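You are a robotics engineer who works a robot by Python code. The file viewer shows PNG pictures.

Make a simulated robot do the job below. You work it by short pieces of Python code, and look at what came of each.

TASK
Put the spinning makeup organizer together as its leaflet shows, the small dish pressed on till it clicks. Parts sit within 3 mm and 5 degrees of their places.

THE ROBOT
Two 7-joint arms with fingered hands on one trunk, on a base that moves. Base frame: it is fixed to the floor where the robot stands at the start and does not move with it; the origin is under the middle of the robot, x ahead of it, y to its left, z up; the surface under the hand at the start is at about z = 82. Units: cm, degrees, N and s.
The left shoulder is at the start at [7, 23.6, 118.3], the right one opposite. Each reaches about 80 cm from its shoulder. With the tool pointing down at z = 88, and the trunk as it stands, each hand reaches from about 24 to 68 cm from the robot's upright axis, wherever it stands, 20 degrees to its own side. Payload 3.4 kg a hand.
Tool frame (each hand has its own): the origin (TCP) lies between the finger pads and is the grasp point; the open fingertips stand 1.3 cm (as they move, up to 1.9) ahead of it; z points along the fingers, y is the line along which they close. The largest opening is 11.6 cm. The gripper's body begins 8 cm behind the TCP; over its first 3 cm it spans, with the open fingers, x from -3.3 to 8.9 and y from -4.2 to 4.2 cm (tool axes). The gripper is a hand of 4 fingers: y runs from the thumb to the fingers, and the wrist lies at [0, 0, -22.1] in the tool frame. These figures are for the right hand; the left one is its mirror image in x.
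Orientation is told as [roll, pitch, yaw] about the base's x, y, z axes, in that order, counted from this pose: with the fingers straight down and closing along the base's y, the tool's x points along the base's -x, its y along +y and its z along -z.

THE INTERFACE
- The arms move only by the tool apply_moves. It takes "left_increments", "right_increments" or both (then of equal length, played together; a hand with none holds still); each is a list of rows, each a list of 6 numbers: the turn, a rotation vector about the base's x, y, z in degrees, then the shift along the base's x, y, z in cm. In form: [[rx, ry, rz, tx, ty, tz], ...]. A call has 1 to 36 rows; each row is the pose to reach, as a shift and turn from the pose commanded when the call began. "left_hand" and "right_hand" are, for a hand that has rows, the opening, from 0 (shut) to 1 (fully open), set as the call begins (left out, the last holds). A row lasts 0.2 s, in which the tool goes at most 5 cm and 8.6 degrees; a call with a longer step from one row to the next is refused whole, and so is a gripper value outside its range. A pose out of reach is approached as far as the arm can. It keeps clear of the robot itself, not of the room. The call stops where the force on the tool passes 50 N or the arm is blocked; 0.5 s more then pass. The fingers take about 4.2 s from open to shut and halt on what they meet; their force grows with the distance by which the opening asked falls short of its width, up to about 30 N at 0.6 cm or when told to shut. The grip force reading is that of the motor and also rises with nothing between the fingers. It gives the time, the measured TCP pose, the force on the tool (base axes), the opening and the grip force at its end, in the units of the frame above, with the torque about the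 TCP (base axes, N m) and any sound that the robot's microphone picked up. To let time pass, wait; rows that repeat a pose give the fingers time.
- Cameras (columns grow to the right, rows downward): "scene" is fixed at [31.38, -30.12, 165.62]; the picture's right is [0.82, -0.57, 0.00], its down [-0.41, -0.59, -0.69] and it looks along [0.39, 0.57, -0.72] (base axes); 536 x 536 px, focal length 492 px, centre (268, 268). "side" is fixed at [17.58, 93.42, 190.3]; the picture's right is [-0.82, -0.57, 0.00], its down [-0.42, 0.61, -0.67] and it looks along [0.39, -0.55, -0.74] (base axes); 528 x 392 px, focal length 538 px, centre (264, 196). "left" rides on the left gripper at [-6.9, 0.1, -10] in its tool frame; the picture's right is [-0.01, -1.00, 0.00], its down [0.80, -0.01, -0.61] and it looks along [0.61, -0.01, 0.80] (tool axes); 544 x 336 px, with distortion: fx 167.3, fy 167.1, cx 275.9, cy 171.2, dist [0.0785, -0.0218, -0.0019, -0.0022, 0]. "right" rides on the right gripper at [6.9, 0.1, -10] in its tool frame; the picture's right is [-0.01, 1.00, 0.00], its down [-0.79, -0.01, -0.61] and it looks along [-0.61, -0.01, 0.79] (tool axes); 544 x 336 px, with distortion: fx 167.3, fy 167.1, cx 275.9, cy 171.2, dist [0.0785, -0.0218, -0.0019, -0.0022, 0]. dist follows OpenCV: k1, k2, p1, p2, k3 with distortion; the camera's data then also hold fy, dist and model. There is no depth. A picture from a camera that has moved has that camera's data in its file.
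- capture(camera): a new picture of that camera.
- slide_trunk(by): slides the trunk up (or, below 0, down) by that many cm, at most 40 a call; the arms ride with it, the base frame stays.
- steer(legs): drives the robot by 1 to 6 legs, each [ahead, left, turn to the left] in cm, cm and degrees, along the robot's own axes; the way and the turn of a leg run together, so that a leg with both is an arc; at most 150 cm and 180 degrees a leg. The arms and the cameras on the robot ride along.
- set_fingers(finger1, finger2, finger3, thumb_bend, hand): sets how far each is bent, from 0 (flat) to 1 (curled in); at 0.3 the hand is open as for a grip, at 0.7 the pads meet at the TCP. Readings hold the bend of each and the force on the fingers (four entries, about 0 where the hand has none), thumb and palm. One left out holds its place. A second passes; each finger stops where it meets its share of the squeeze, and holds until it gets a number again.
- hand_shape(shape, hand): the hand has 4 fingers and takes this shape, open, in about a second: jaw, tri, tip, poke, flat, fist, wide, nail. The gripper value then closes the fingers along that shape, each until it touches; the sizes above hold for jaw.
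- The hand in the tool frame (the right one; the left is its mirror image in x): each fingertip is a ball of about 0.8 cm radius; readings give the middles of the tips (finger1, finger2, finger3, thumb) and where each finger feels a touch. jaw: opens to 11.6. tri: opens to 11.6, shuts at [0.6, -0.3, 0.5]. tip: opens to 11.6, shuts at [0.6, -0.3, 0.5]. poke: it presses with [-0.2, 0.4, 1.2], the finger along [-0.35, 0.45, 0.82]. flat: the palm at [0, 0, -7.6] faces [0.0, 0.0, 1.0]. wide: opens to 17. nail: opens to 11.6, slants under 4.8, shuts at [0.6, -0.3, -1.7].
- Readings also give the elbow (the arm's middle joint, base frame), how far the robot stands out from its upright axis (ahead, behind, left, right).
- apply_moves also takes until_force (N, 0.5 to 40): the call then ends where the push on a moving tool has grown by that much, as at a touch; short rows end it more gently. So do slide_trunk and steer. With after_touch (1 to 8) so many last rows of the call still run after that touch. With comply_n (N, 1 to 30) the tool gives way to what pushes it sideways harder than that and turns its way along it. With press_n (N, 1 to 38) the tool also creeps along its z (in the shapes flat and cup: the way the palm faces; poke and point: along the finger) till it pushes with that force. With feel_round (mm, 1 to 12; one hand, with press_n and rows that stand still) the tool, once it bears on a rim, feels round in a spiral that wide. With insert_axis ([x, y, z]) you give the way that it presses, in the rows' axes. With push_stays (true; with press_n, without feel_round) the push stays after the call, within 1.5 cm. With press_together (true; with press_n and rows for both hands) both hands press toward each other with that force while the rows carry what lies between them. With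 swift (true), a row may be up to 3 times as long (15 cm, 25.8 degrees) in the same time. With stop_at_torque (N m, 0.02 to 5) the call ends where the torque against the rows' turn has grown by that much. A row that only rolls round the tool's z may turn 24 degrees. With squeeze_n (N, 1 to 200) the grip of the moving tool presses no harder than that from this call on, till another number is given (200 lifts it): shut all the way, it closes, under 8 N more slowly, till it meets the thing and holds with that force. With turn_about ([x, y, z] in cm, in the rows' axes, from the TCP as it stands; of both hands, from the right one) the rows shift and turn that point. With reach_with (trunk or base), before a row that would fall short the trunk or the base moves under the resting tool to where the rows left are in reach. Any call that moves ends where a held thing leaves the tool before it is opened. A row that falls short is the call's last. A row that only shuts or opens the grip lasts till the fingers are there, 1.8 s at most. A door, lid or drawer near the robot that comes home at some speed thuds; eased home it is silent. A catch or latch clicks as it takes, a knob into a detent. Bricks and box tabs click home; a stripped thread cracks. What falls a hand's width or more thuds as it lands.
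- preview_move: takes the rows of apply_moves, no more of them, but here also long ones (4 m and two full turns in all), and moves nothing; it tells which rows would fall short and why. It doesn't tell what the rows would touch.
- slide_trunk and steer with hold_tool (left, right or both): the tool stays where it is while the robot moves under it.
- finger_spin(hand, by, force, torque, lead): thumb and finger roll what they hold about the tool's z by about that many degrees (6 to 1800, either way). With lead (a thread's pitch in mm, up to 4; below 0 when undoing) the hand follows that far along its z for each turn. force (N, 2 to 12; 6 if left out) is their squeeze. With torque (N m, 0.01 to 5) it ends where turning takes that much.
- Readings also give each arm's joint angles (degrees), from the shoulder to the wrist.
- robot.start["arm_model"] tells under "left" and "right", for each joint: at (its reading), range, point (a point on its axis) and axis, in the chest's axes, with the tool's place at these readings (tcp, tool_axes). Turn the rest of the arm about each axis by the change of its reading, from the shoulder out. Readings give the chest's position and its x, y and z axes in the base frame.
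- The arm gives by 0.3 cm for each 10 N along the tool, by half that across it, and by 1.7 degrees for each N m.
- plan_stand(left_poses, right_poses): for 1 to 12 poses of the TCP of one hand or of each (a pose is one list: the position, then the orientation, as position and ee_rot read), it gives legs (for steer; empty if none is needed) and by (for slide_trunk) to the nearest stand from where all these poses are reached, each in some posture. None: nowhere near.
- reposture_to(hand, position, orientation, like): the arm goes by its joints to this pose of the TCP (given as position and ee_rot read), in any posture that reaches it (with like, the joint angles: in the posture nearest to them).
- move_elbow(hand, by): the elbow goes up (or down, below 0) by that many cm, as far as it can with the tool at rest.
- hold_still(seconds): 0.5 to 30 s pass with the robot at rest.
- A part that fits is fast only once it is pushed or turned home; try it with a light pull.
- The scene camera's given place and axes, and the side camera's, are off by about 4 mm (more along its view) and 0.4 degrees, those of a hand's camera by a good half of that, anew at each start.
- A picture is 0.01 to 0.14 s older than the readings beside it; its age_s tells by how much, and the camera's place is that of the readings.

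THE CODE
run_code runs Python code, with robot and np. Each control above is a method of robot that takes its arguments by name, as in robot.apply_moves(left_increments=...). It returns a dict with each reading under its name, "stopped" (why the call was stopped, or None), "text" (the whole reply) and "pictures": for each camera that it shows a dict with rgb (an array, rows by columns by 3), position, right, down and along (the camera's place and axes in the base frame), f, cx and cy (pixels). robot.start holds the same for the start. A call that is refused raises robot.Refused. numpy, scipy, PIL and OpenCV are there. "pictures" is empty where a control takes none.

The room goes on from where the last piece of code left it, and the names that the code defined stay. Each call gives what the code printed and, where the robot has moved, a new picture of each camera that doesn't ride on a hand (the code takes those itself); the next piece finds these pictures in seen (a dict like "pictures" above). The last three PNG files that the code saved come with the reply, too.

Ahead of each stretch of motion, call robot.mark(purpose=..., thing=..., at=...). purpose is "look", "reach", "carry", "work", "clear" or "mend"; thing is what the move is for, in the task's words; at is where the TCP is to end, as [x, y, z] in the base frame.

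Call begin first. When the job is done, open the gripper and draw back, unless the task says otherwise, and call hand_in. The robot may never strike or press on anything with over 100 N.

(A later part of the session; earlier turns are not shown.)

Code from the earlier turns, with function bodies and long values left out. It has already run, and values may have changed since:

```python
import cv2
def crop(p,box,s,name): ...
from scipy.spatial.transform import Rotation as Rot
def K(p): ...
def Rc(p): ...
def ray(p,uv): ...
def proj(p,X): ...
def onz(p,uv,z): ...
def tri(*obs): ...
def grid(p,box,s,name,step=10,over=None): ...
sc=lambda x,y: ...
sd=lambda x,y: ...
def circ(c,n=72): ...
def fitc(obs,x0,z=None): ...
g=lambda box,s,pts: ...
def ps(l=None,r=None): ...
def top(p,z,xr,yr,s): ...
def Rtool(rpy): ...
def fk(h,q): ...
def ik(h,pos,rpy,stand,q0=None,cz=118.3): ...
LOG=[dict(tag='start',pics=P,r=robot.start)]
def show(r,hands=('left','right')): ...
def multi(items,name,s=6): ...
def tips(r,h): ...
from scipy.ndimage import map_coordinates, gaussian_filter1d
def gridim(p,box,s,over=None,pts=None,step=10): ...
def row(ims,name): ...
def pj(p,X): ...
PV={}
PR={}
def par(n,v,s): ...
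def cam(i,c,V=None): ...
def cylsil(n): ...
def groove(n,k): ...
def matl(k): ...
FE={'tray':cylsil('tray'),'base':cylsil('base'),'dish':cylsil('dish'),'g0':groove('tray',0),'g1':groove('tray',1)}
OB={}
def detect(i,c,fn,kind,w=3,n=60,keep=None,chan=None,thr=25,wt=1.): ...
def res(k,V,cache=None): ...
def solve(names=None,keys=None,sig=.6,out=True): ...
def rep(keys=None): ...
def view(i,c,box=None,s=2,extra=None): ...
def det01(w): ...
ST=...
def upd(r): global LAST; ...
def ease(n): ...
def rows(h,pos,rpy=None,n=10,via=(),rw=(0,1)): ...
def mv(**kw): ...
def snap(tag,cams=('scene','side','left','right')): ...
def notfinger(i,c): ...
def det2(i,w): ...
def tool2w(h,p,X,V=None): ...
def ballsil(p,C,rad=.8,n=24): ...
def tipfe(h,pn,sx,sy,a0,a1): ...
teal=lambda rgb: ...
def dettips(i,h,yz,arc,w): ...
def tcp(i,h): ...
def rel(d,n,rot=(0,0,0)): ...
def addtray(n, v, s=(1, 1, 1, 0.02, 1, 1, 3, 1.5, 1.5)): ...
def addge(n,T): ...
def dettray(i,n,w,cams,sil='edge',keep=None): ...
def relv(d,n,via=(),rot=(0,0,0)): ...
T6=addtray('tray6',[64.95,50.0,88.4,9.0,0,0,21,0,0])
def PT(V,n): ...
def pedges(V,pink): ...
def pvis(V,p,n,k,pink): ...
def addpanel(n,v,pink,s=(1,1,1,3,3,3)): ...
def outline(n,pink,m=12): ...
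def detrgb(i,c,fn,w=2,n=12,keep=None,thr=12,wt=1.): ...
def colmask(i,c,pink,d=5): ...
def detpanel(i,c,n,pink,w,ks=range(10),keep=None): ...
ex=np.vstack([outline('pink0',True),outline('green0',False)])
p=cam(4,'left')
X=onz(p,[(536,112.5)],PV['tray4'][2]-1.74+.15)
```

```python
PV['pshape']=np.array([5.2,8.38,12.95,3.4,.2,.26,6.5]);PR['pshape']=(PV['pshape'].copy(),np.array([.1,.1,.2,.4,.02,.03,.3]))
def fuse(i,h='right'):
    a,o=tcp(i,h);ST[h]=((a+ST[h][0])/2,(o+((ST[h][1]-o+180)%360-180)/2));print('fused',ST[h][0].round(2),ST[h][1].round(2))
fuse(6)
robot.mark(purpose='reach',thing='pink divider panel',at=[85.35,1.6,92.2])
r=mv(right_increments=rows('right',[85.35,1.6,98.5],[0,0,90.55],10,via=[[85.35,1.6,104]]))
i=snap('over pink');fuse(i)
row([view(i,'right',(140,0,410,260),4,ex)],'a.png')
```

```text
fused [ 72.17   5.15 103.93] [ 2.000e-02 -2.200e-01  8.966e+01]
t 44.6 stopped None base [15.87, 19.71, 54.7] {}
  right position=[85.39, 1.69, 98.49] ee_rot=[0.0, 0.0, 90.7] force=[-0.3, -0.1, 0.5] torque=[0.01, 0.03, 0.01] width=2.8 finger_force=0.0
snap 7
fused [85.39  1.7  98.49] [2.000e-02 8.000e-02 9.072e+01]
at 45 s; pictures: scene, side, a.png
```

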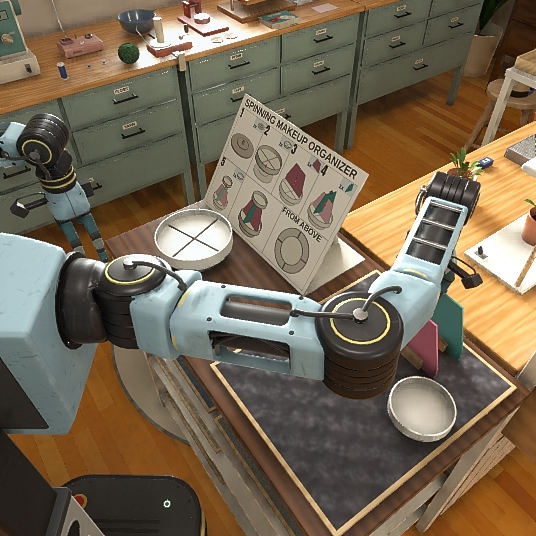

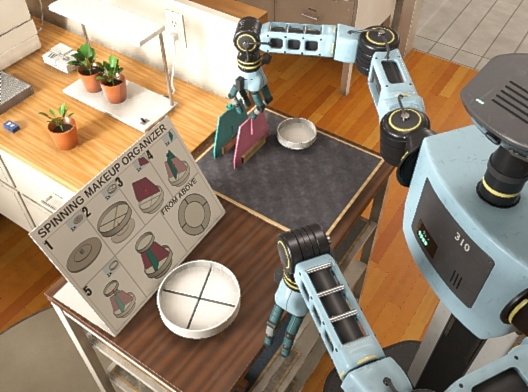

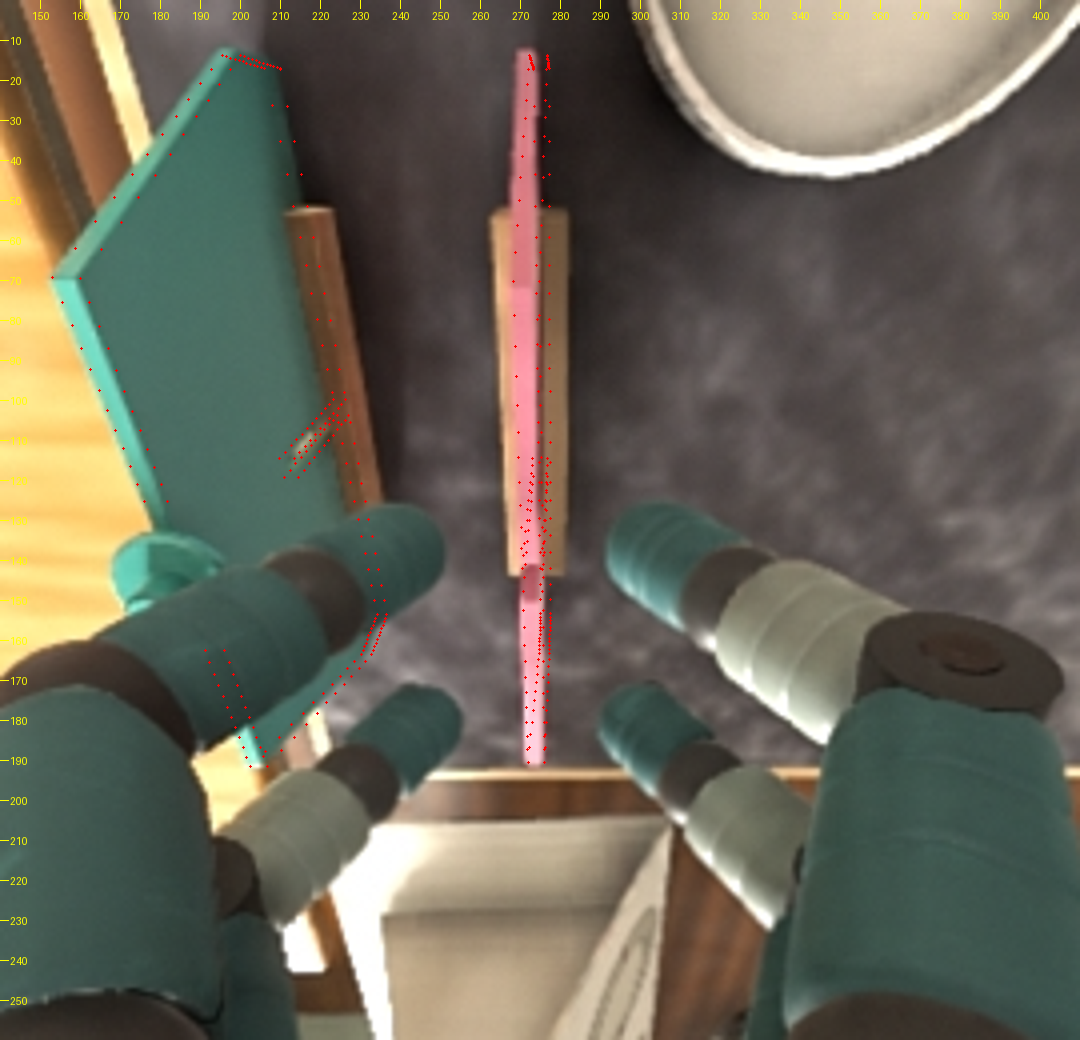

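```python
def detedge(i,c,n,ks,w,keep=None,modes='pm'):
    for k in ks:
        for md in modes:detrgb(i,c,f'{n}_{k}{md}',w,10,keep,thr=8)
PV['pink0'][4]=0;PV['green0'][4]=0
for w in(2,1.5):
    detedge(7,'right','pink0',[5,6,7],w);detedge(7,'right','green0',[5,6],w)
    detect(7,'right','dish','sil',w,40,keep=notfinger(7,'right'))
    for k in range(4):detect(7,'right',f'm{k}','bright',w,24,thr=35,keep=notfinger(7,'right'))
    solve(['pink0','green0','pshape','right7'],[k for k in OB if k[2][:5] in('pink0','green') or k[0]==7],sig=.4,out=w<2)
ST['right']=tcp(7,'right');print(ST['right'])
v=PV['pink0']
r=mv(right_increments=rows('right',[v[0],v[1],92.2],[0,0,v[3]],7))
r=mv(right_increments=[[0]*6],right_hand=0,squeeze_n=25)
print(r['right_finger forces'],r['right_fingertips'],r['right_touch'],r['right_mean force'])
i=snap('pink gripped');ex=np.vstack([outline('pink0',True),outline('green0',False)])
row([view(i,'right',(140,0,410,260),4,ex)],'a.png')
```

```text
pink0 [85.33, 1.6, 95.76, 90.63, 0.43, -0.08] +- [0.02, 0.03, 0.03, 0.15, 0.22, 0.17]
green0 [92.37, 1.72, 95.75, 90.76, 0.49, 0.02] +- [0.06, 0.03, 0.05, 0.29, 0.49, 0.17]
pshape [5.2, 8.42, 13.01, 3.61, 0.2, 0.26, 6.5] +- [0.03, 0.07, 0.1, 0.25, 0.01, 0.03, 0.3]
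right7 [0.08, 0.03, 0.03, 0.02, 0.01, -0.05] +- [0.03, 0.04, 0.03, 0.08, 0.06, 0.08]
(array([85.30724277,  1.74744794, 98.47832466]), array([6.66225124e-02, 1.44102720e-01, 9.07031126e+01]))
t 46.5 stopped None base [15.87, 19.71, 54.7] {}
  right position=[85.38, 1.43, 92.12] ee_rot=[0.0, 0.0, 90.7] force=[0.4, 0.0, -0.4] torque=[-0.02, 0.02, -0.03] width=2.8 finger_force=0.1
t 48.5 stopped None base [15.87, 19.71, 54.7] {}
  right position=[85.39, 1.43, 92.08] ee_rot=[0.0, 0.0, 90.7] force=[-0.5, 0.5, 0.0] torque=[-0.03, -0.01, 0.0] width=0.37 finger_force=24.5
[22.5, 22.4, 21.4, 0.1, 23.3, 0.1] [[1.9, 0.74, 0.34], [-1.93, 0.7, 0.34], [-1.86, -0.66, 0.31], [1.89, -0.63, 0.23]] [[1.89, 0.19, 0.3], [-1.87, 0.25, 0.24], [-1.84, -0.28, 0.25], [1.91, -0.22, 0.3]] [0.04, 0.04, -0.08]
snap 8
at 49 s; pictures: scene, side, a.png
```

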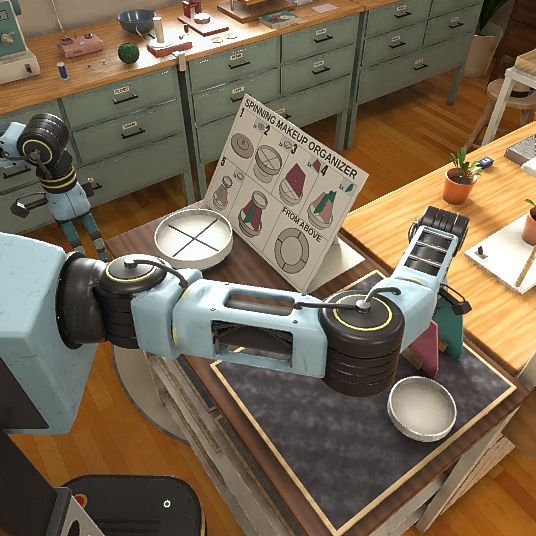

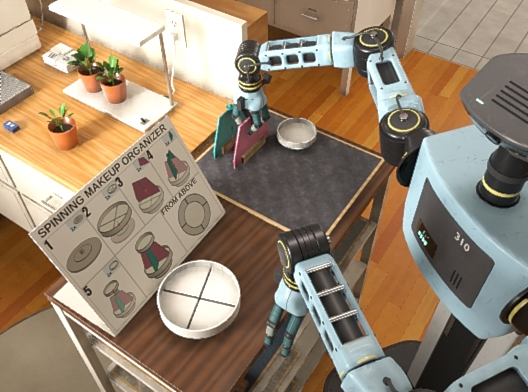

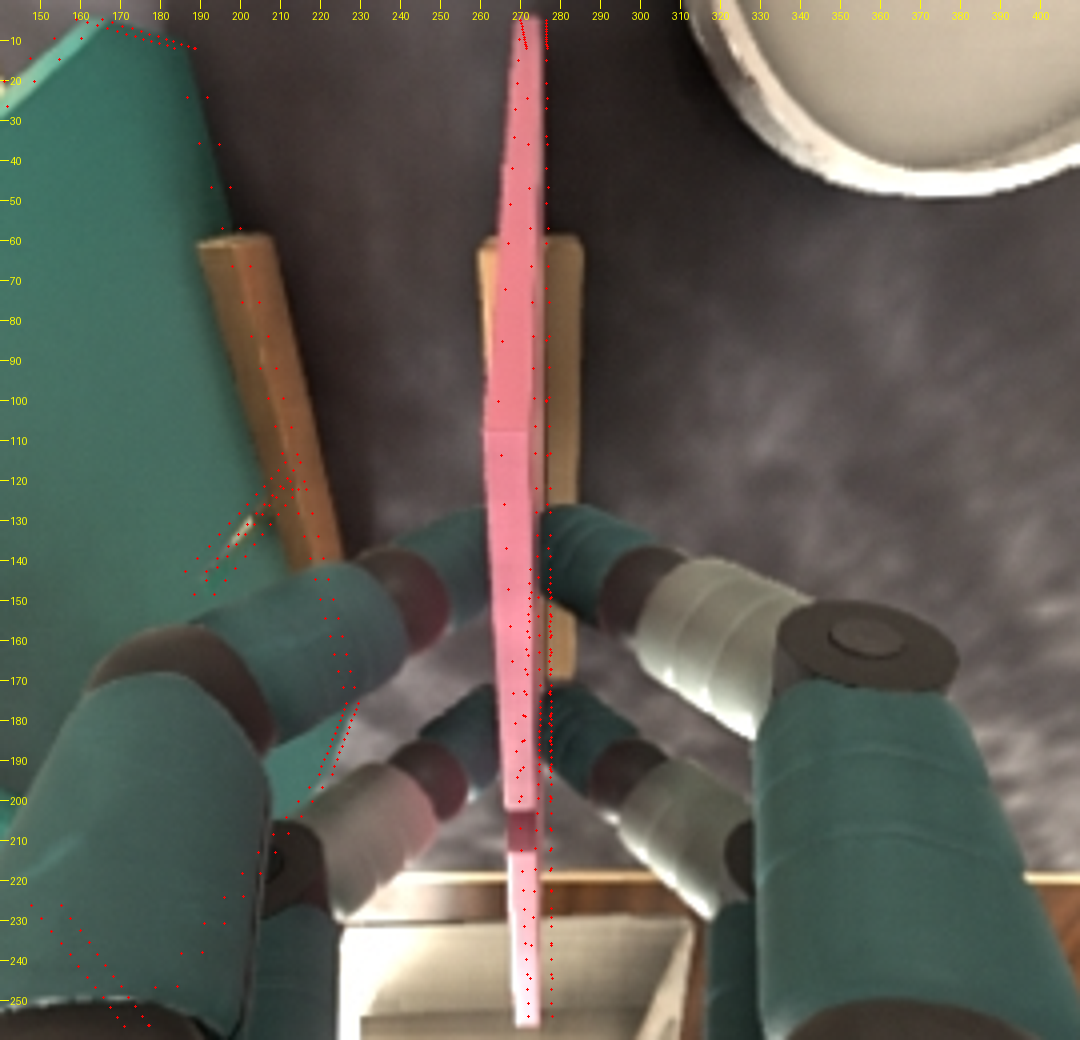

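```python
fuse(8)
robot.mark(purpose='carry',thing='pink divider panel',at=[64.98,49.85,95.4])
a=rows('right',[64.98,49.85,98.7],[0,0,110.1],28,via=[[85.38,1.45,98],[84,1.8,101.5],[69,10,102],[65,49.8,102]],rw=(.3,.9))
print(np.round(a[:10],1));print(robot.preview_move(right_increments=a)['text'])
r=mv(right_increments=a)
i=snap('pink over tray');fuse(i)
addpanel('pink9',[64.93,49.98,102.35,110.1,0,0],True,(1,1,1,2,3,1))
ex=np.vstack([outline('pink9',True),circ(PV['tray6'])])
row([view(i,'right',(140,0,410,260),4,ex)],'a.png');row([view(i,'side',(140,225,260,350),7,ex),view(i,'left',(220,170,340,280),7,ex)],'b.png')
```

```text
fused [85.44  1.53 92.09] [1.000e-02 7.000e-02 9.068e+01]
[[ 0.  -0.   0.  -0.  -0.   0.2]
 [ 0.  -0.   0.  -0.  -0.   0.8]
 [ 0.  -0.   0.  -0.  -0.   1.8]
 [ 0.  -0.   0.  -0.1 -0.   3.2]
 [ 0.  -0.   0.  -0.2 -0.   5. ]
 [ 0.  -0.   0.  -0.6  0.   7.1]
 [ 0.  -0.   0.  -2.   0.7  8.7]
 [ 0.  -0.   0.  -4.4  1.9  9.3]
 [ 0.  -0.   0.1 -7.   3.3  9.6]
 [ 0.  -0.   0.4 -9.8  4.9  9.7]]
every row is in reach
right fingertips at the last pose, as now bent (base frame): [[65.0, 47.8, 98.6], [63.7, 51.4, 98.6], [65.0, 51.8, 98.6], [66.2, 48.2, 98.6]]
t 54.5 stopped None base [15.87, 19.71, 54.7] {}
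  right position=[65.2, 49.83, 98.83] ee_rot=[0.0, -0.2, 110.0] force=[-0.5, 0.9, -0.3] torque=[-0.02, -0.02, 0.03] width=0.35 finger_force=25.1
snap 9
fused [65.12 49.86 98.84] [ 4.0000e-02 -2.5000e-01  1.1001e+02]
at 55 s; pictures: scene, side, a.png, b.png
```

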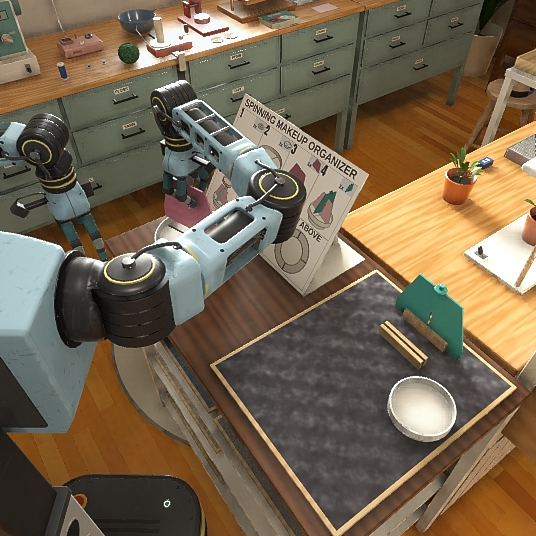

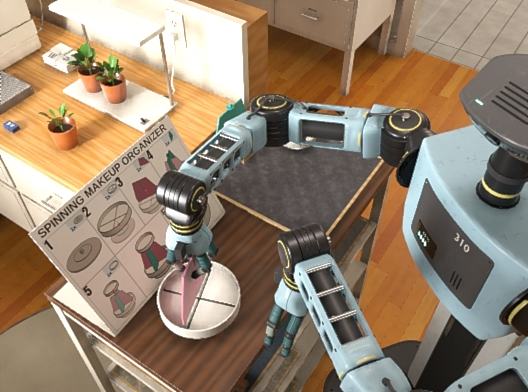

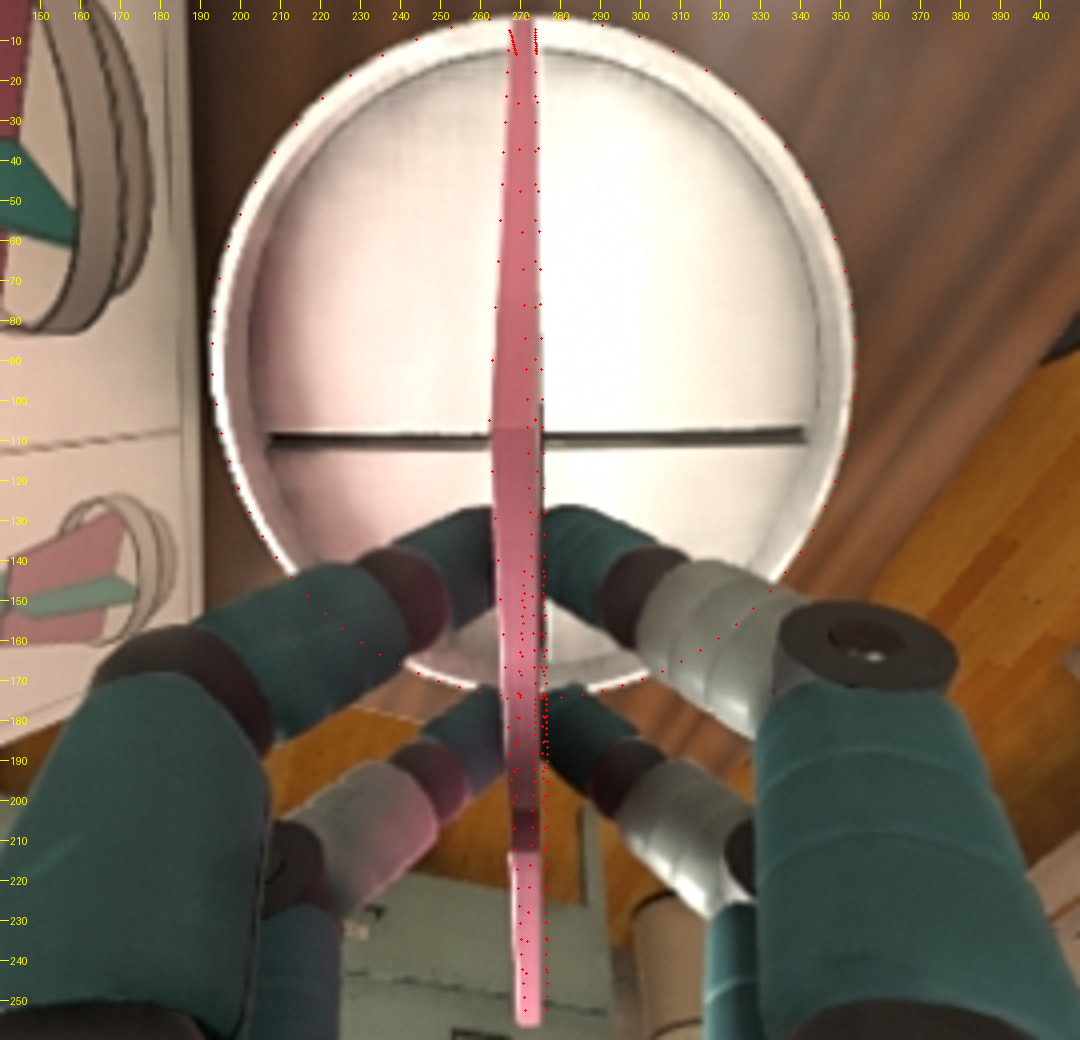

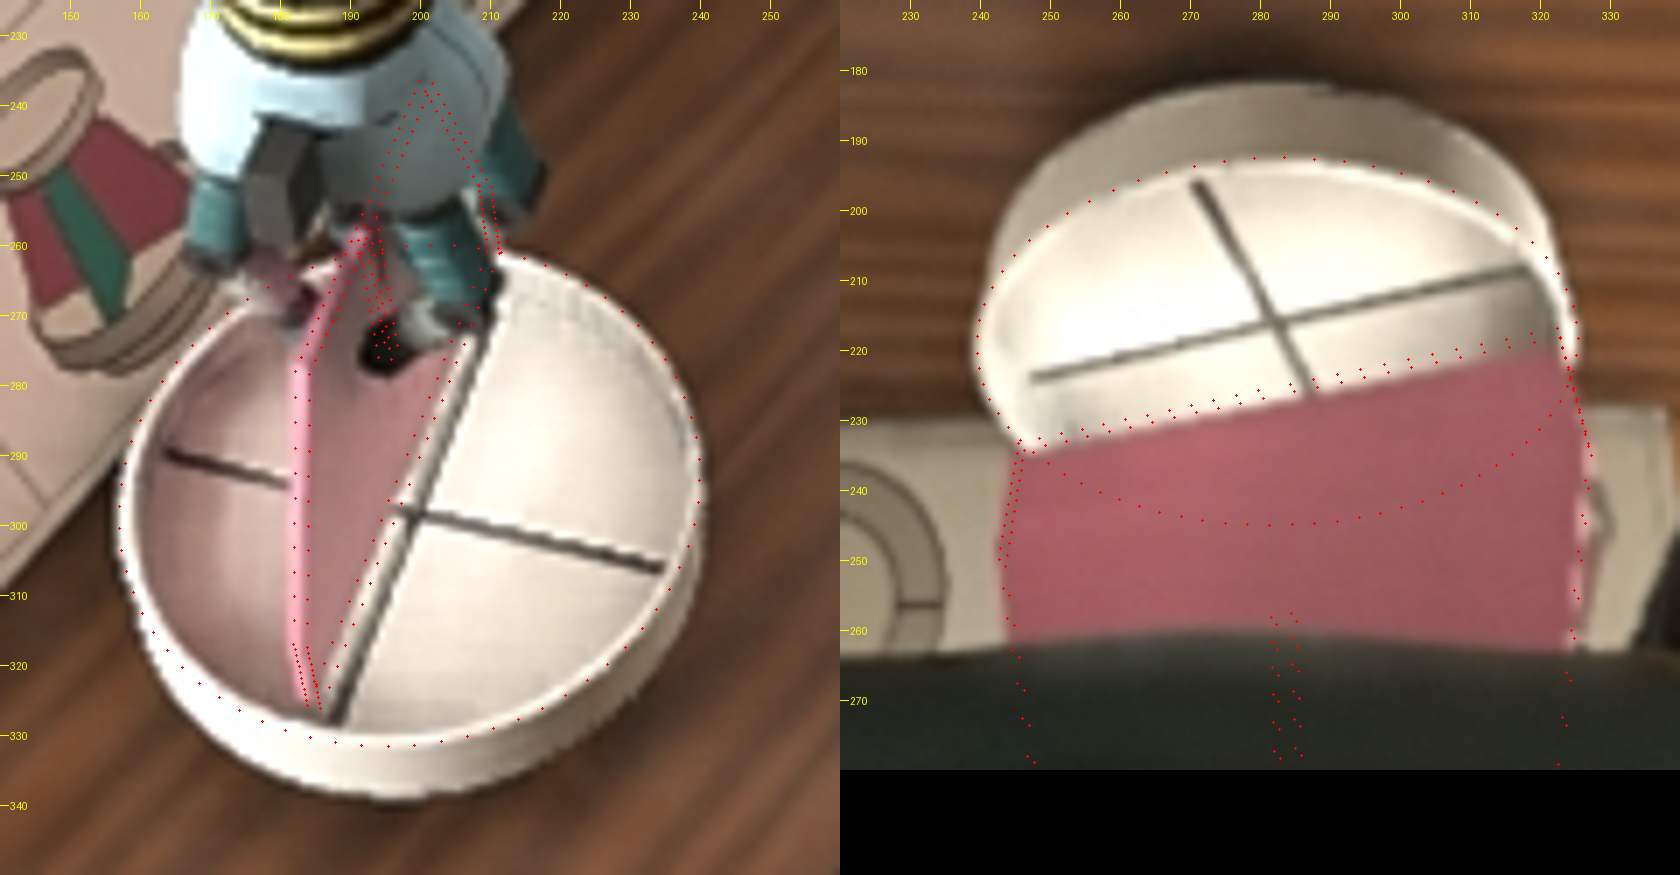

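```python
par('mouth',[.42],.2)
def addcross(n):
    for j,fu in enumerate([lambda V:-V['pshape'][0],lambda V:-V['mouth'][0],lambda V:V['mouth'][0],lambda V:V['pshape'][0]]):
        def f(V,p,t,fu=fu):
            Rm,o=PT(V,n);return np.c_[np.full(len(t),fu(V)),(t-.5)*.2,0*t]@Rm.T+o
        FE[f'{n}_x{j}']=f
addcross('pink9')
def nopanel(i,c):
    a=colmask(i,c,True,7);b=notfinger(i,c);return lambda uv,X:b(uv,X) and not a(uv,X)
def dettray2(i,n,w,cams):
    for c in cams:
        kf=nopanel(i,c);detect(i,c,n,'sil',w,60,keep=kf,thr=20)
        for k in(0,1):detect(i,c,f'{n}g{k}','dark',w,20,keep=kf,thr=35)
def relto(n,tn):
    Rm,o=PT(PV,n);b,H=PV['pshape'][1:3];t=PV[tn];ga=t[6]+90*np.round((PV[n][3]-t[6])/90);a=np.radians(ga);B=np.array([[np.cos(a),np.sin(a),0],[-np.sin(a),np.cos(a),0],[0,0,1]])
    for nm,x in[('top',[0,0,0]),('bot',[0,0,-H]),('bot-',[-b,0,-H]),('bot+',[b,0,-H])]:print(nm,'along,across,above floor',(B@(Rm@x+o-t[:3]+[0,0,1.74])).round(3))
    print('yaw diff',round(PV[n][3]-ga,2),'lean',PV[n][4:].round(2))
for c in('left','right'):par(c+'9',[0]*6,[.1]*3+[.1]*3)
for w in(2.5,1.5,1.5):
    dettray2(9,'tray6',w,('left','right','side'))
    detedge(9,'right','pink9',[5,6,7],w)
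    for j in range(4):detrgb(9,'right',f'pink9_x{j}',w+1,4,thr=3)
    detpanel(9,'left','pink9',True,w,[0,1,2,3,4,5],keep=lambda uv,X:uv[1]<258)
    detpanel(9,'side','pink9',True,w,[2,3],keep=lambda uv,X:uv[1]>278)
    detect(9,'side','pink9_0mid','bright',w,12,thr=15)
    detpanel(9,'scene','pink9',True,w,[0,1,2])
    ks=[k for k in OB if k[0]==9 or k[2][:5] in('pink0','green','tray6')]
    solve(['pink9','pink0','green0','pshape','mouth','left9','right9','tray6'],ks,sig=1 if w>2 else .3,out=w<2)
rep([k for k in OB if k[0]==9]);relto('pink9','tray6');print(tcp(9,'right'))
row([view(9,'right',(230,0,320,260),4),view(9,'side',(160,255,230,340),9),view(9,'left',(235,205,335,270),7),view(9,'scene',(150,170,220,240),6)],'b.png')
```

```text
pink9 [64.96, 49.99, 102.66, 109.26, -0.1, -0.08] +- [0.03, 0.04, 0.05, 0.12, 0.19, 0.26]
pink0 [85.33, 1.6, 95.75, 90.61, 0.4, -0.06] +- [0.01, 0.04, 0.02, 0.14, 0.2, 0.17]
green0 [92.38, 1.73, 95.74, 90.79, 0.4, 0.03] +- [0.04, 0.02, 0.04, 0.29, 0.45, 0.17]
pshape [5.2, 8.44, 13.01, 3.51, 0.21, 0.26, 6.5] +- [0.02, 0.07, 0.08, 0.23, 0.0, 0.03, 0.3]
mouth [0.43] +- [0.02]
left9 [0.01, -0.08, -0.02, -0.04, -0.01, 0.0] +- [0.06, 0.06, 0.08, 0.08, 0.08, 0.1]
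right9 [0.03, 0.02, -0.02, 0.0, -0.02, 0.0] +- [0.04, 0.04, 0.03, 0.09, 0.09, 0.09]
tray6 [64.93, 49.98, 88.55, 9.01, 0.0, -0.0, 20.07, 0.08, -0.02] +- [0.02, 0.01, 0.02, 0.01, 1.0, 1.0, 0.15, 0.17, 0.2]
pink9 [64.97, 49.98, 102.67, 109.26, -0.05, -0.01] +- [0.03, 0.04, 0.05, 0.12, 0.19, 0.23]
pink0 [85.33, 1.6, 95.75, 90.6, 0.4, -0.06] +- [0.01, 0.04, 0.02, 0.14, 0.19, 0.17]
green0 [92.38, 1.72, 95.74, 90.8, 0.5, 0.02] +- [0.04, 0.02, 0.04, 0.29, 0.45, 0.17]
pshape [5.2, 8.48, 13.02, 3.46, 0.21, 0.26, 6.5] +- [0.02, 0.06, 0.07, 0.21, 0.0, 0.03, 0.3]
mouth [0.43] +- [0.02]
left9 [0.01, -0.08, -0.01, -0.04, -0.01, 0.01] +- [0.06, 0.06, 0.08, 0.08, 0.08, 0.1]
right9 [0.02, 0.02, -0.02, 0.01, -0.02, -0.0] +- [0.04, 0.04, 0.03, 0.09, 0.09, 0.09]
tray6 [64.93, 49.98, 88.55, 9.01, 0.0, -0.0, 20.06, 0.08, -0.01] +- [0.02, 0.01, 0.02, 0.01, 1.0, 1.0, 0.15, 0.17, 0.2]
(9, 'left', 'tray6') 33 med 0.09 mad 0.13 | (9, 'left', 'tray6g0') 15 med -0.17 mad 0.17 | (9, 'left', 'tray6g1') 20 med -0.02 mad 0.05 | (9, 'right', 'tray6') 44 med 0.0 mad 0.08 | (9, 'right', 'tray6g0') 17 med -0.09 mad 0.1 | (9, 'side', 'tray6') 50 med -0.07 mad 0.11 | (9, 'side', 'tray6g0') 14 med 0.02 mad 0.05 | (9, 'side', 'tray6g1') 18 med -0.1 mad 0.12 | (9, 'right', 'pink9_5p') 10 med 0.06 mad 0.26 | (9, 'right', 'pink9_5m') 10 med -0.15 mad 0.16 | (9, 'right', 'pink9_6p') 6 med 0.12 mad 0.15 | (9, 'right', 'pink9_6m') 10 med 0.2 mad 0.27 | (9, 'right', 'pink9_7p') 10 med -0.07 mad 0.07 | (9, 'right', 'pink9_7m') 10 med 0.06 mad 0.12 | (9, 'right', 'pink9_x0') 4 med -0.02 mad 0.02 | (9, 'right', 'pink9_x1') 4 med 0.0 mad 0.01 | (9, 'right', 'pink9_x2') 4 med 0.01 mad 0.01 | (9, 'right', 'pink9_x3') 4 med -0.02 mad 0.02 | (9, 'left', 'pink9_0far') 4 med 0.0 mad 0.17 | (9, 'left', 'pink9_1far') 3 med 0.36 mad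 0.7 | (9, 'left', 'pink9_3near') 3 med 0.02 mad 0.02 | (9, 'left', 'pink9_4near') 3 med 0.16 mad 0.16 | (9, 'side', 'pink9_0mid') 10 med 0.06 mad 0.13 | (9, 'scene', 'pink9_0near') 5 med -0.18 mad 0.19 | (9, 'scene', 'pink9_1near') 4 med 0.25 mad 0.25 | (9, 'scene', 'pink9_2near') 7 med 0.0 mad 0.07 | 
top along,across,above floor [-1.5000e-02 -3.0000e-02  1.5863e+01]
bot along,across,above floor [-0.012 -0.041  2.845]
bot- along,across,above floor [-8.487  0.077  2.843]
bot+ along,across,above floor [ 8.462 -0.16   2.846]
yaw diff -0.8 lean [-0.05 -0.01]
(array([65.00480854, 49.88218986, 98.87442395]), array([ 8.84456643e-02, -3.09091909e-01,  1.10019915e+02]))
at 55 s; pictures: none, as the robot has not moved
```

View /workdir/runs/start0/b.png

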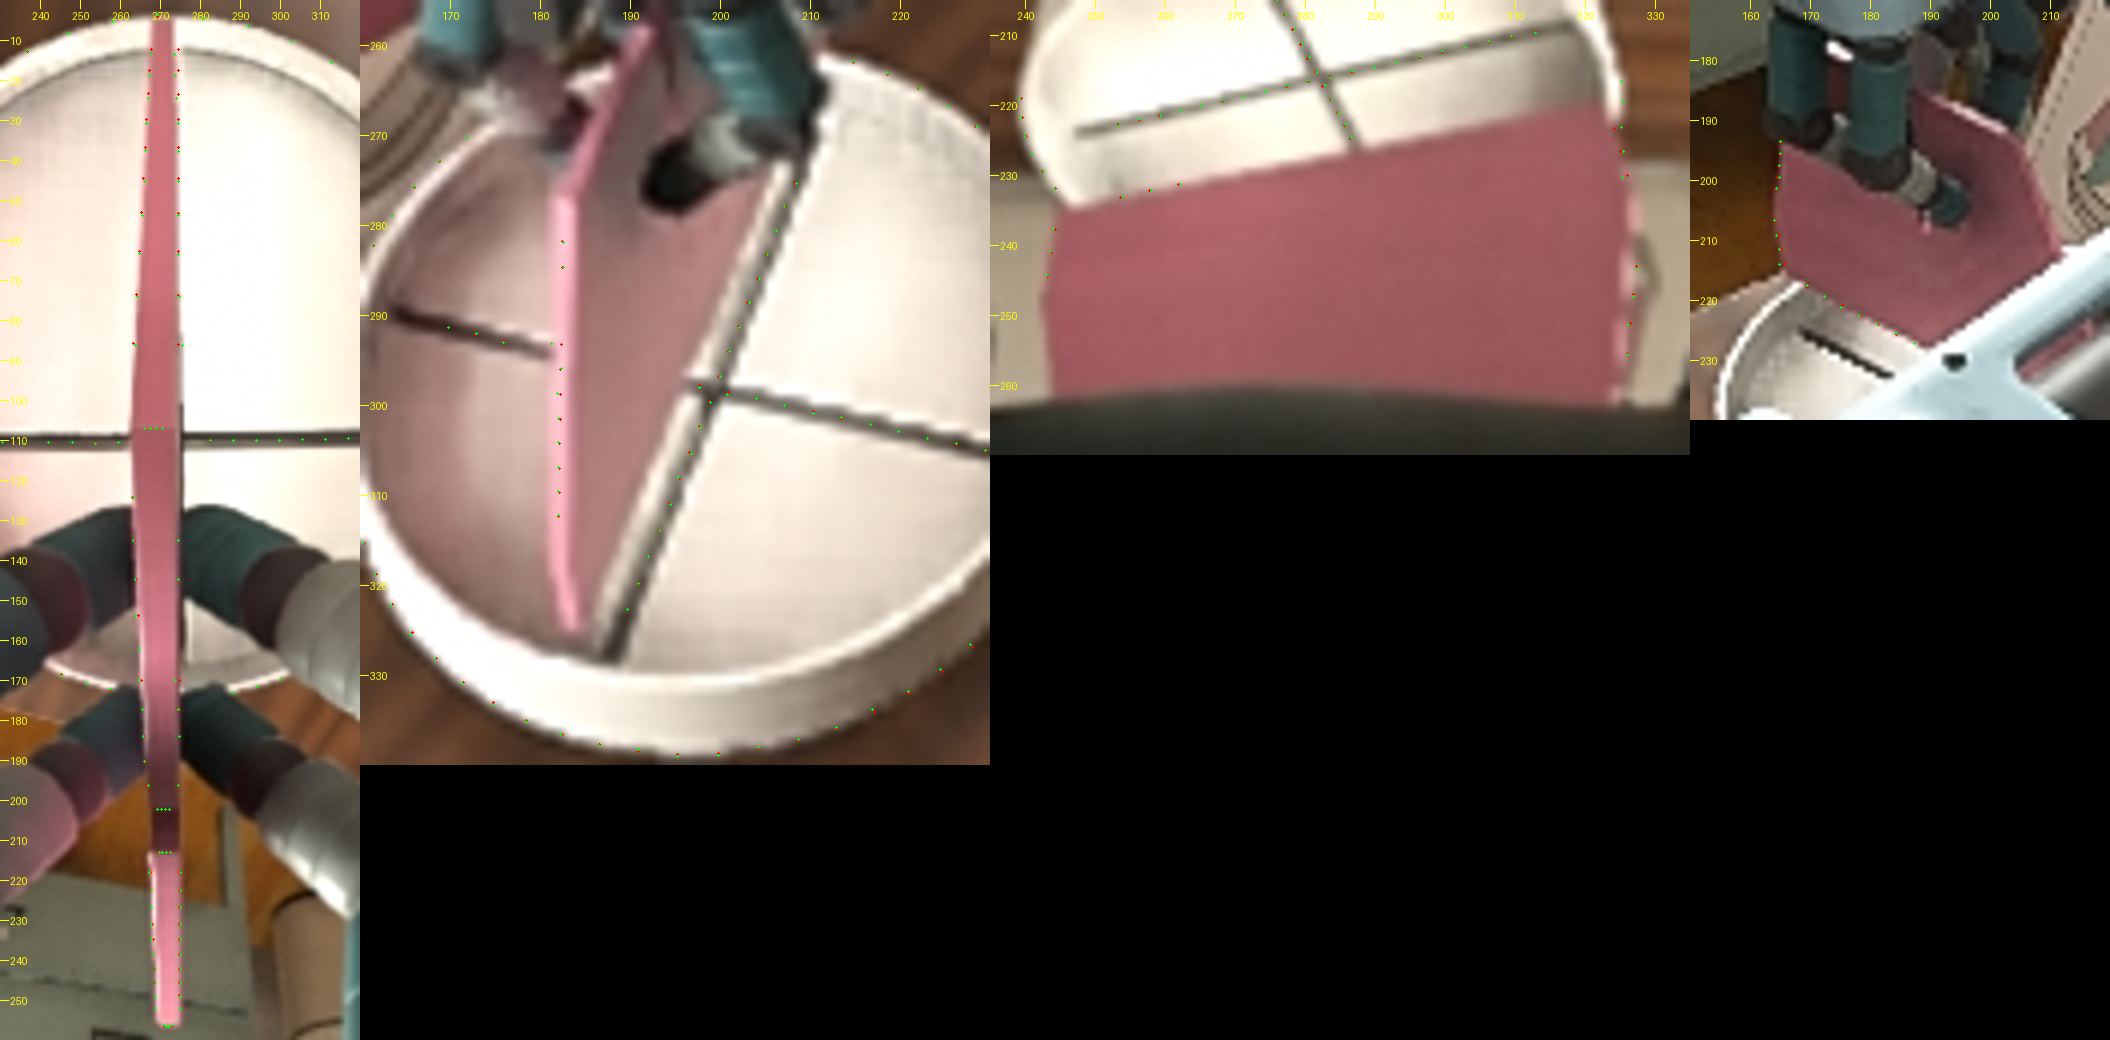

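```python
r=mv(right_increments=relv([-.04,0,-2.55],5,rot=(0,0,.8)))
def fitpink(i,n,v0,tn,v1=None,cams=('left','right','side')):
    addpanel(n,v0,True,(1,1,1,2,3,.4));addcross(n);names=[n,f'left{i}',f'right{i}']
    for c in('left','right'):par(f'{c}{i}',[0]*6,[.1]*3+[.1]*3)
    if v1 is not None:addtray(tn,v1,(.15,.15,.1,.01,1,1,5,1,1));names.append(tn)
    for w in(2.5,1.5,1.4):
        dettray2(i,tn,w,cams);detect(i,'left','m0','bright',w,24,thr=35,keep=notfinger(i,'left'))
        detedge(i,'right',n,[5,6,7],w)
        for j in range(4):detrgb(i,'right',f'{n}_x{j}',w+1,4,thr=3)
        detpanel(i,'left',n,True,w,[0,1,4,5],keep=lambda uv,X:uv[1]<258)
        if PV[n][2]-13>PV[tn][2]-1.74+1:
            for k in(2,3):detrgb(i,'left',f'{n}_{k}near',w,7)
        detect(i,'side',f'{n}_0mid','bright',w,12,thr=15);detpanel(i,'scene',n,True,w,[0,1])
        solve(names,[k for k in OB if k[0]==i],sig=1 if w>2 else .3,out=w<1.45)
    relto(n,tn)
i=snap('pink at groove')
fitpink(i,'pink10',[64.93,49.98,100.1,110.06,0,0],'tray6');print(tcp(i,'right'))
row([view(i,'right',(230,0,320,260),3),view(i,'side',(160,255,230,340),8),view(i,'left',(235,190,335,270),7)],'b.png')
```

```text
t 56.1 stopped None base [15.87, 19.71, 54.7] {}
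  right position=[64.92, 49.82, 96.41] ee_rot=[0.0, -0.3, 110.6] force=[0.9, 0.9, -0.1] torque=[0.0, 0.01, -0.02] width=0.35 finger_force=24.9
snap 10
pink10 [64.87, 49.95, 100.11, 109.98, -0.22, -0.25] +- [0.03, 0.03, 0.03, 0.13, 0.18, 0.23]
left10 [0.02, -0.09, 0.01, -0.06, -0.02, 0.01] +- [0.06, 0.05, 0.08, 0.09, 0.09, 0.06]
right10 [0.03, 0.18, -0.08, 0.04, -0.01, -0.0] +- [0.04, 0.03, 0.02, 0.09, 0.09, 0.09]
top along,across,above floor [-3.0000e-03  7.0000e-02  1.3304e+01]
bot along,across,above floor [0.055 0.021 0.285]
bot- along,across,above floor [-8.42   0.032  0.247]
bot+ along,across,above floor [8.53  0.009 0.323]
yaw diff -0.08 lean [-0.22 -0.25]
(array([64.91719764, 49.85180517, 96.34473106]), array([ 2.31223240e-02, -4.07070182e-01,  1.10733147e+02]))
at 56 s; pictures: scene, side, b.png
```

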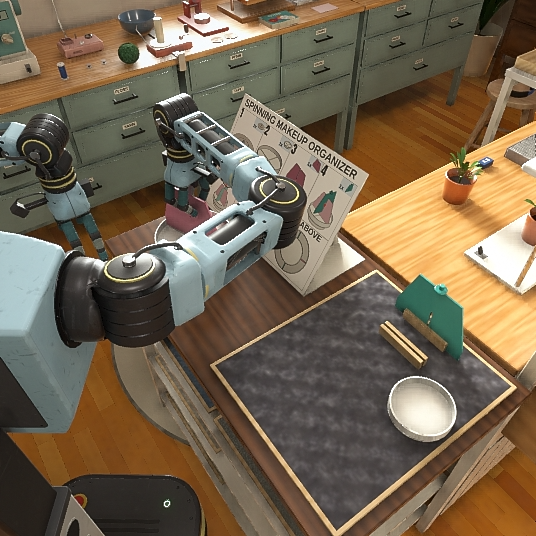

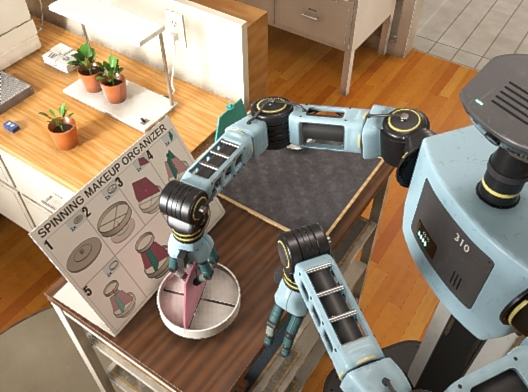

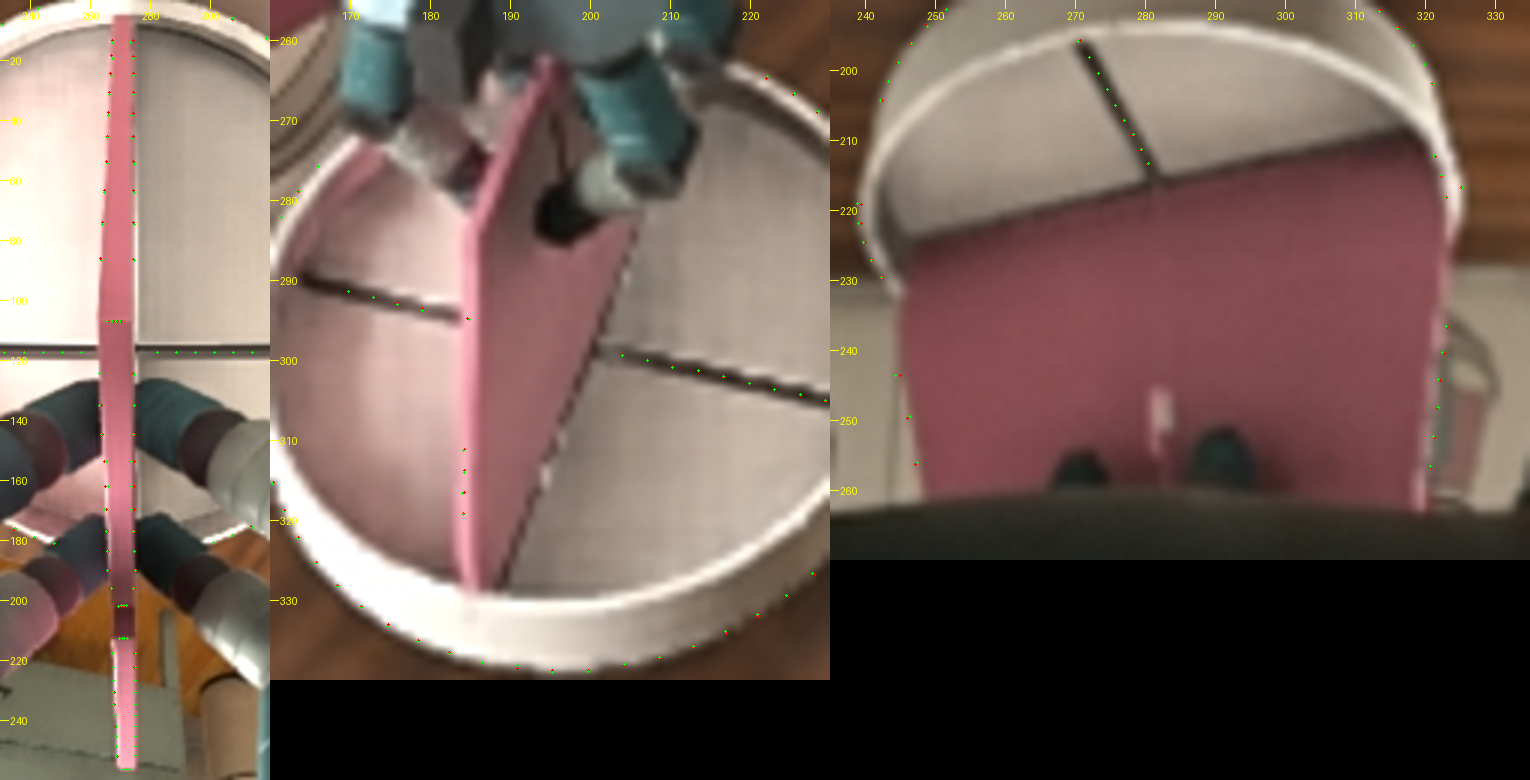

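```python
robot.mark(purpose='work',thing='pink divider panel',at=[64.95,49.82,95.1])
r=mv(right_increments=[[0,0,0,.03,-.03,-.15*k] for k in range(1,13)],until_force=5)
print(r['text'][:80])
i=snap('pink in')
fitpink(i,'pink11',[64.93,49.98,ST['right'][0][2]+3.75,110.06,0,0],'tray11',PV['tray6'].copy());print(tcp(i,'right'))
row([view(i,'right',(230,0,320,260),3),view(i,'side',(160,255,230,340),8),view(i,'left',(235,190,335,270),7)],'b.png')
```

```text
t 59.0 stopped stopped in row 12 (right hand): the force on the tool changed by as much as was asked; the commanded pose now lies on the row's line, as far along as the tool got base [15.87, 19.71, 54.7] {}
  right position=[64.87, 49.77, 94.92] ee_rot=[0.0, -0.3, 110.6] force=[0.9, -1.0, 0.7] torque=[-0.02, -0.02, -0.03] width=0.35 finger_force=25.5
time_s: 59.0
left_position: [41.07, 48.67, 100.03]
left_ee_rot: [0.3, 0.2, 179.6
snap 11
pink11 [64.8, 49.92, 98.79, 110.04, -0.58, 0.02] +- [0.04, 0.04, 0.06, 0.14, 0.19, 0.24]
left11 [0.02, -0.08, 0.03, -0.06, -0.02, 0.01] +- [0.06, 0.06, 0.08, 0.09, 0.09, 0.06]
right11 [0.01, 0.11, 0.01, 0.03, -0.01, 0.0] +- [0.04, 0.06, 0.04, 0.09, 0.09, 0.1]
tray11 [64.97, 49.96, 88.52, 9.01, -0.0, -0.0, 20.11, 0.01, 0.06] +- [0.04, 0.03, 0.06, 0.01, 1.0, 1.0, 0.22, 0.35, 0.32]
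top along,across,above floor [ 0.015  0.171 12.015]
bot along,across,above floor [ 0.011  0.041 -1.003]
bot- along,across,above floor [-8.464  0.052 -1.001]
bot+ along,across,above floor [ 8.486  0.03  -1.005]
yaw diff -0.07 lean [-0.58  0.02]
(array([64.85804219, 49.83065879, 94.98928064]), array([-2.38361660e-02, -2.98163077e-01,  1.10698196e+02]))
at 59 s; pictures: scene, side, b.png
```

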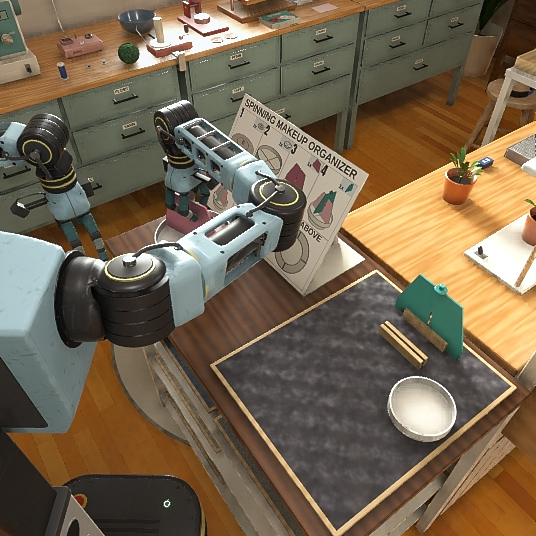

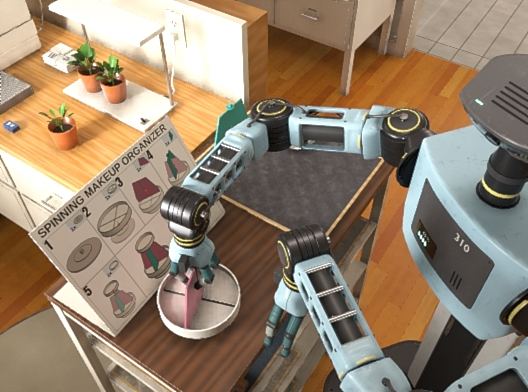

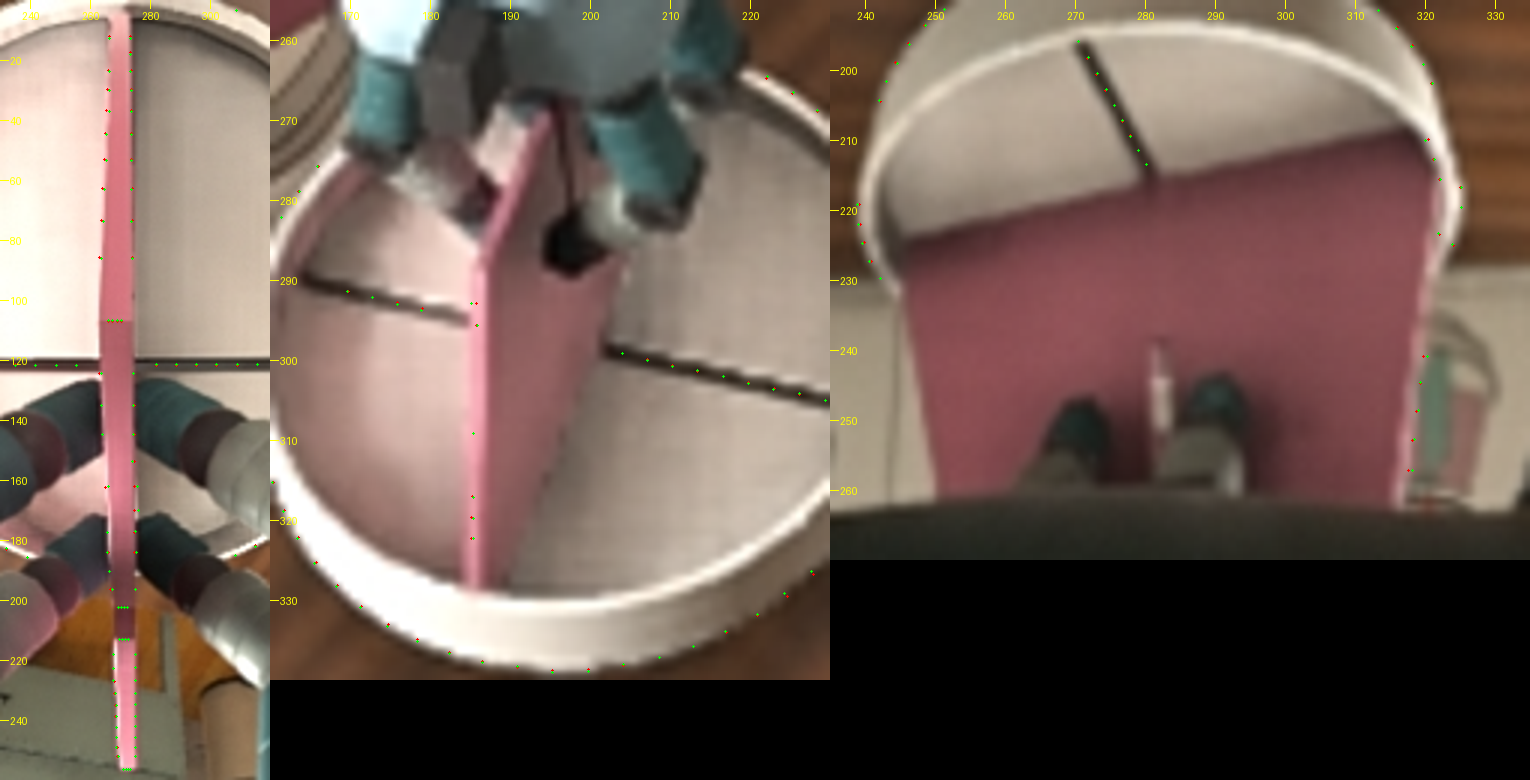

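```python
z0=ST['right'][0][2]
r=mv(right_increments=[[0,0,0,.04,.015,-.15],[0,0,0,.08,.03,-.3],[0,0,0,.08,.03,-.3],[0,0,0,.08,.03,-.3]]);print(r['right_mean force'])
if r['right_force'][2]>5:
    robot.mark(purpose='clear',thing='pink divider panel',at=[64.95,49.8,102.5])
    r=mv(right_increments=[[0,0,0,0,0,.15],[0,0,0,0,0,.27]]+[[0,0,0,0,0,.3]]*5,right_hand=.3)
    print(r['right_finger forces'],r['right_fingertips'])
```

```text
t 59.9 stopped None base [15.87, 19.71, 54.7] {}
  right position=[65.06, 49.84, 94.97] ee_rot=[0.0, -0.3, 110.6] force=[-0.4, -1.2, 6.0] torque=[-0.05, -0.01, -0.02] width=0.35 finger_force=25.2
[0.44, -1.06, 6.11]
t 61.4 stopped None base [15.87, 19.71, 54.7] {}
  right position=[64.96, 49.85, 95.04] ee_rot=[0.0, -0.3, 110.6] force=[-1.1, 0.3, 0.2] torque=[0.03, -0.03, -0.01] width=3.37 finger_force=0.0
[0.1, 0.1, 0.0, 0.1, 0.0, 0.0] [[1.82, 2.47, 0.51], [-1.89, 2.47, 0.5], [-1.94, -2.52, 0.47], [1.76, -2.48, 0.49]]
at 61 s; pictures: scene, side
```

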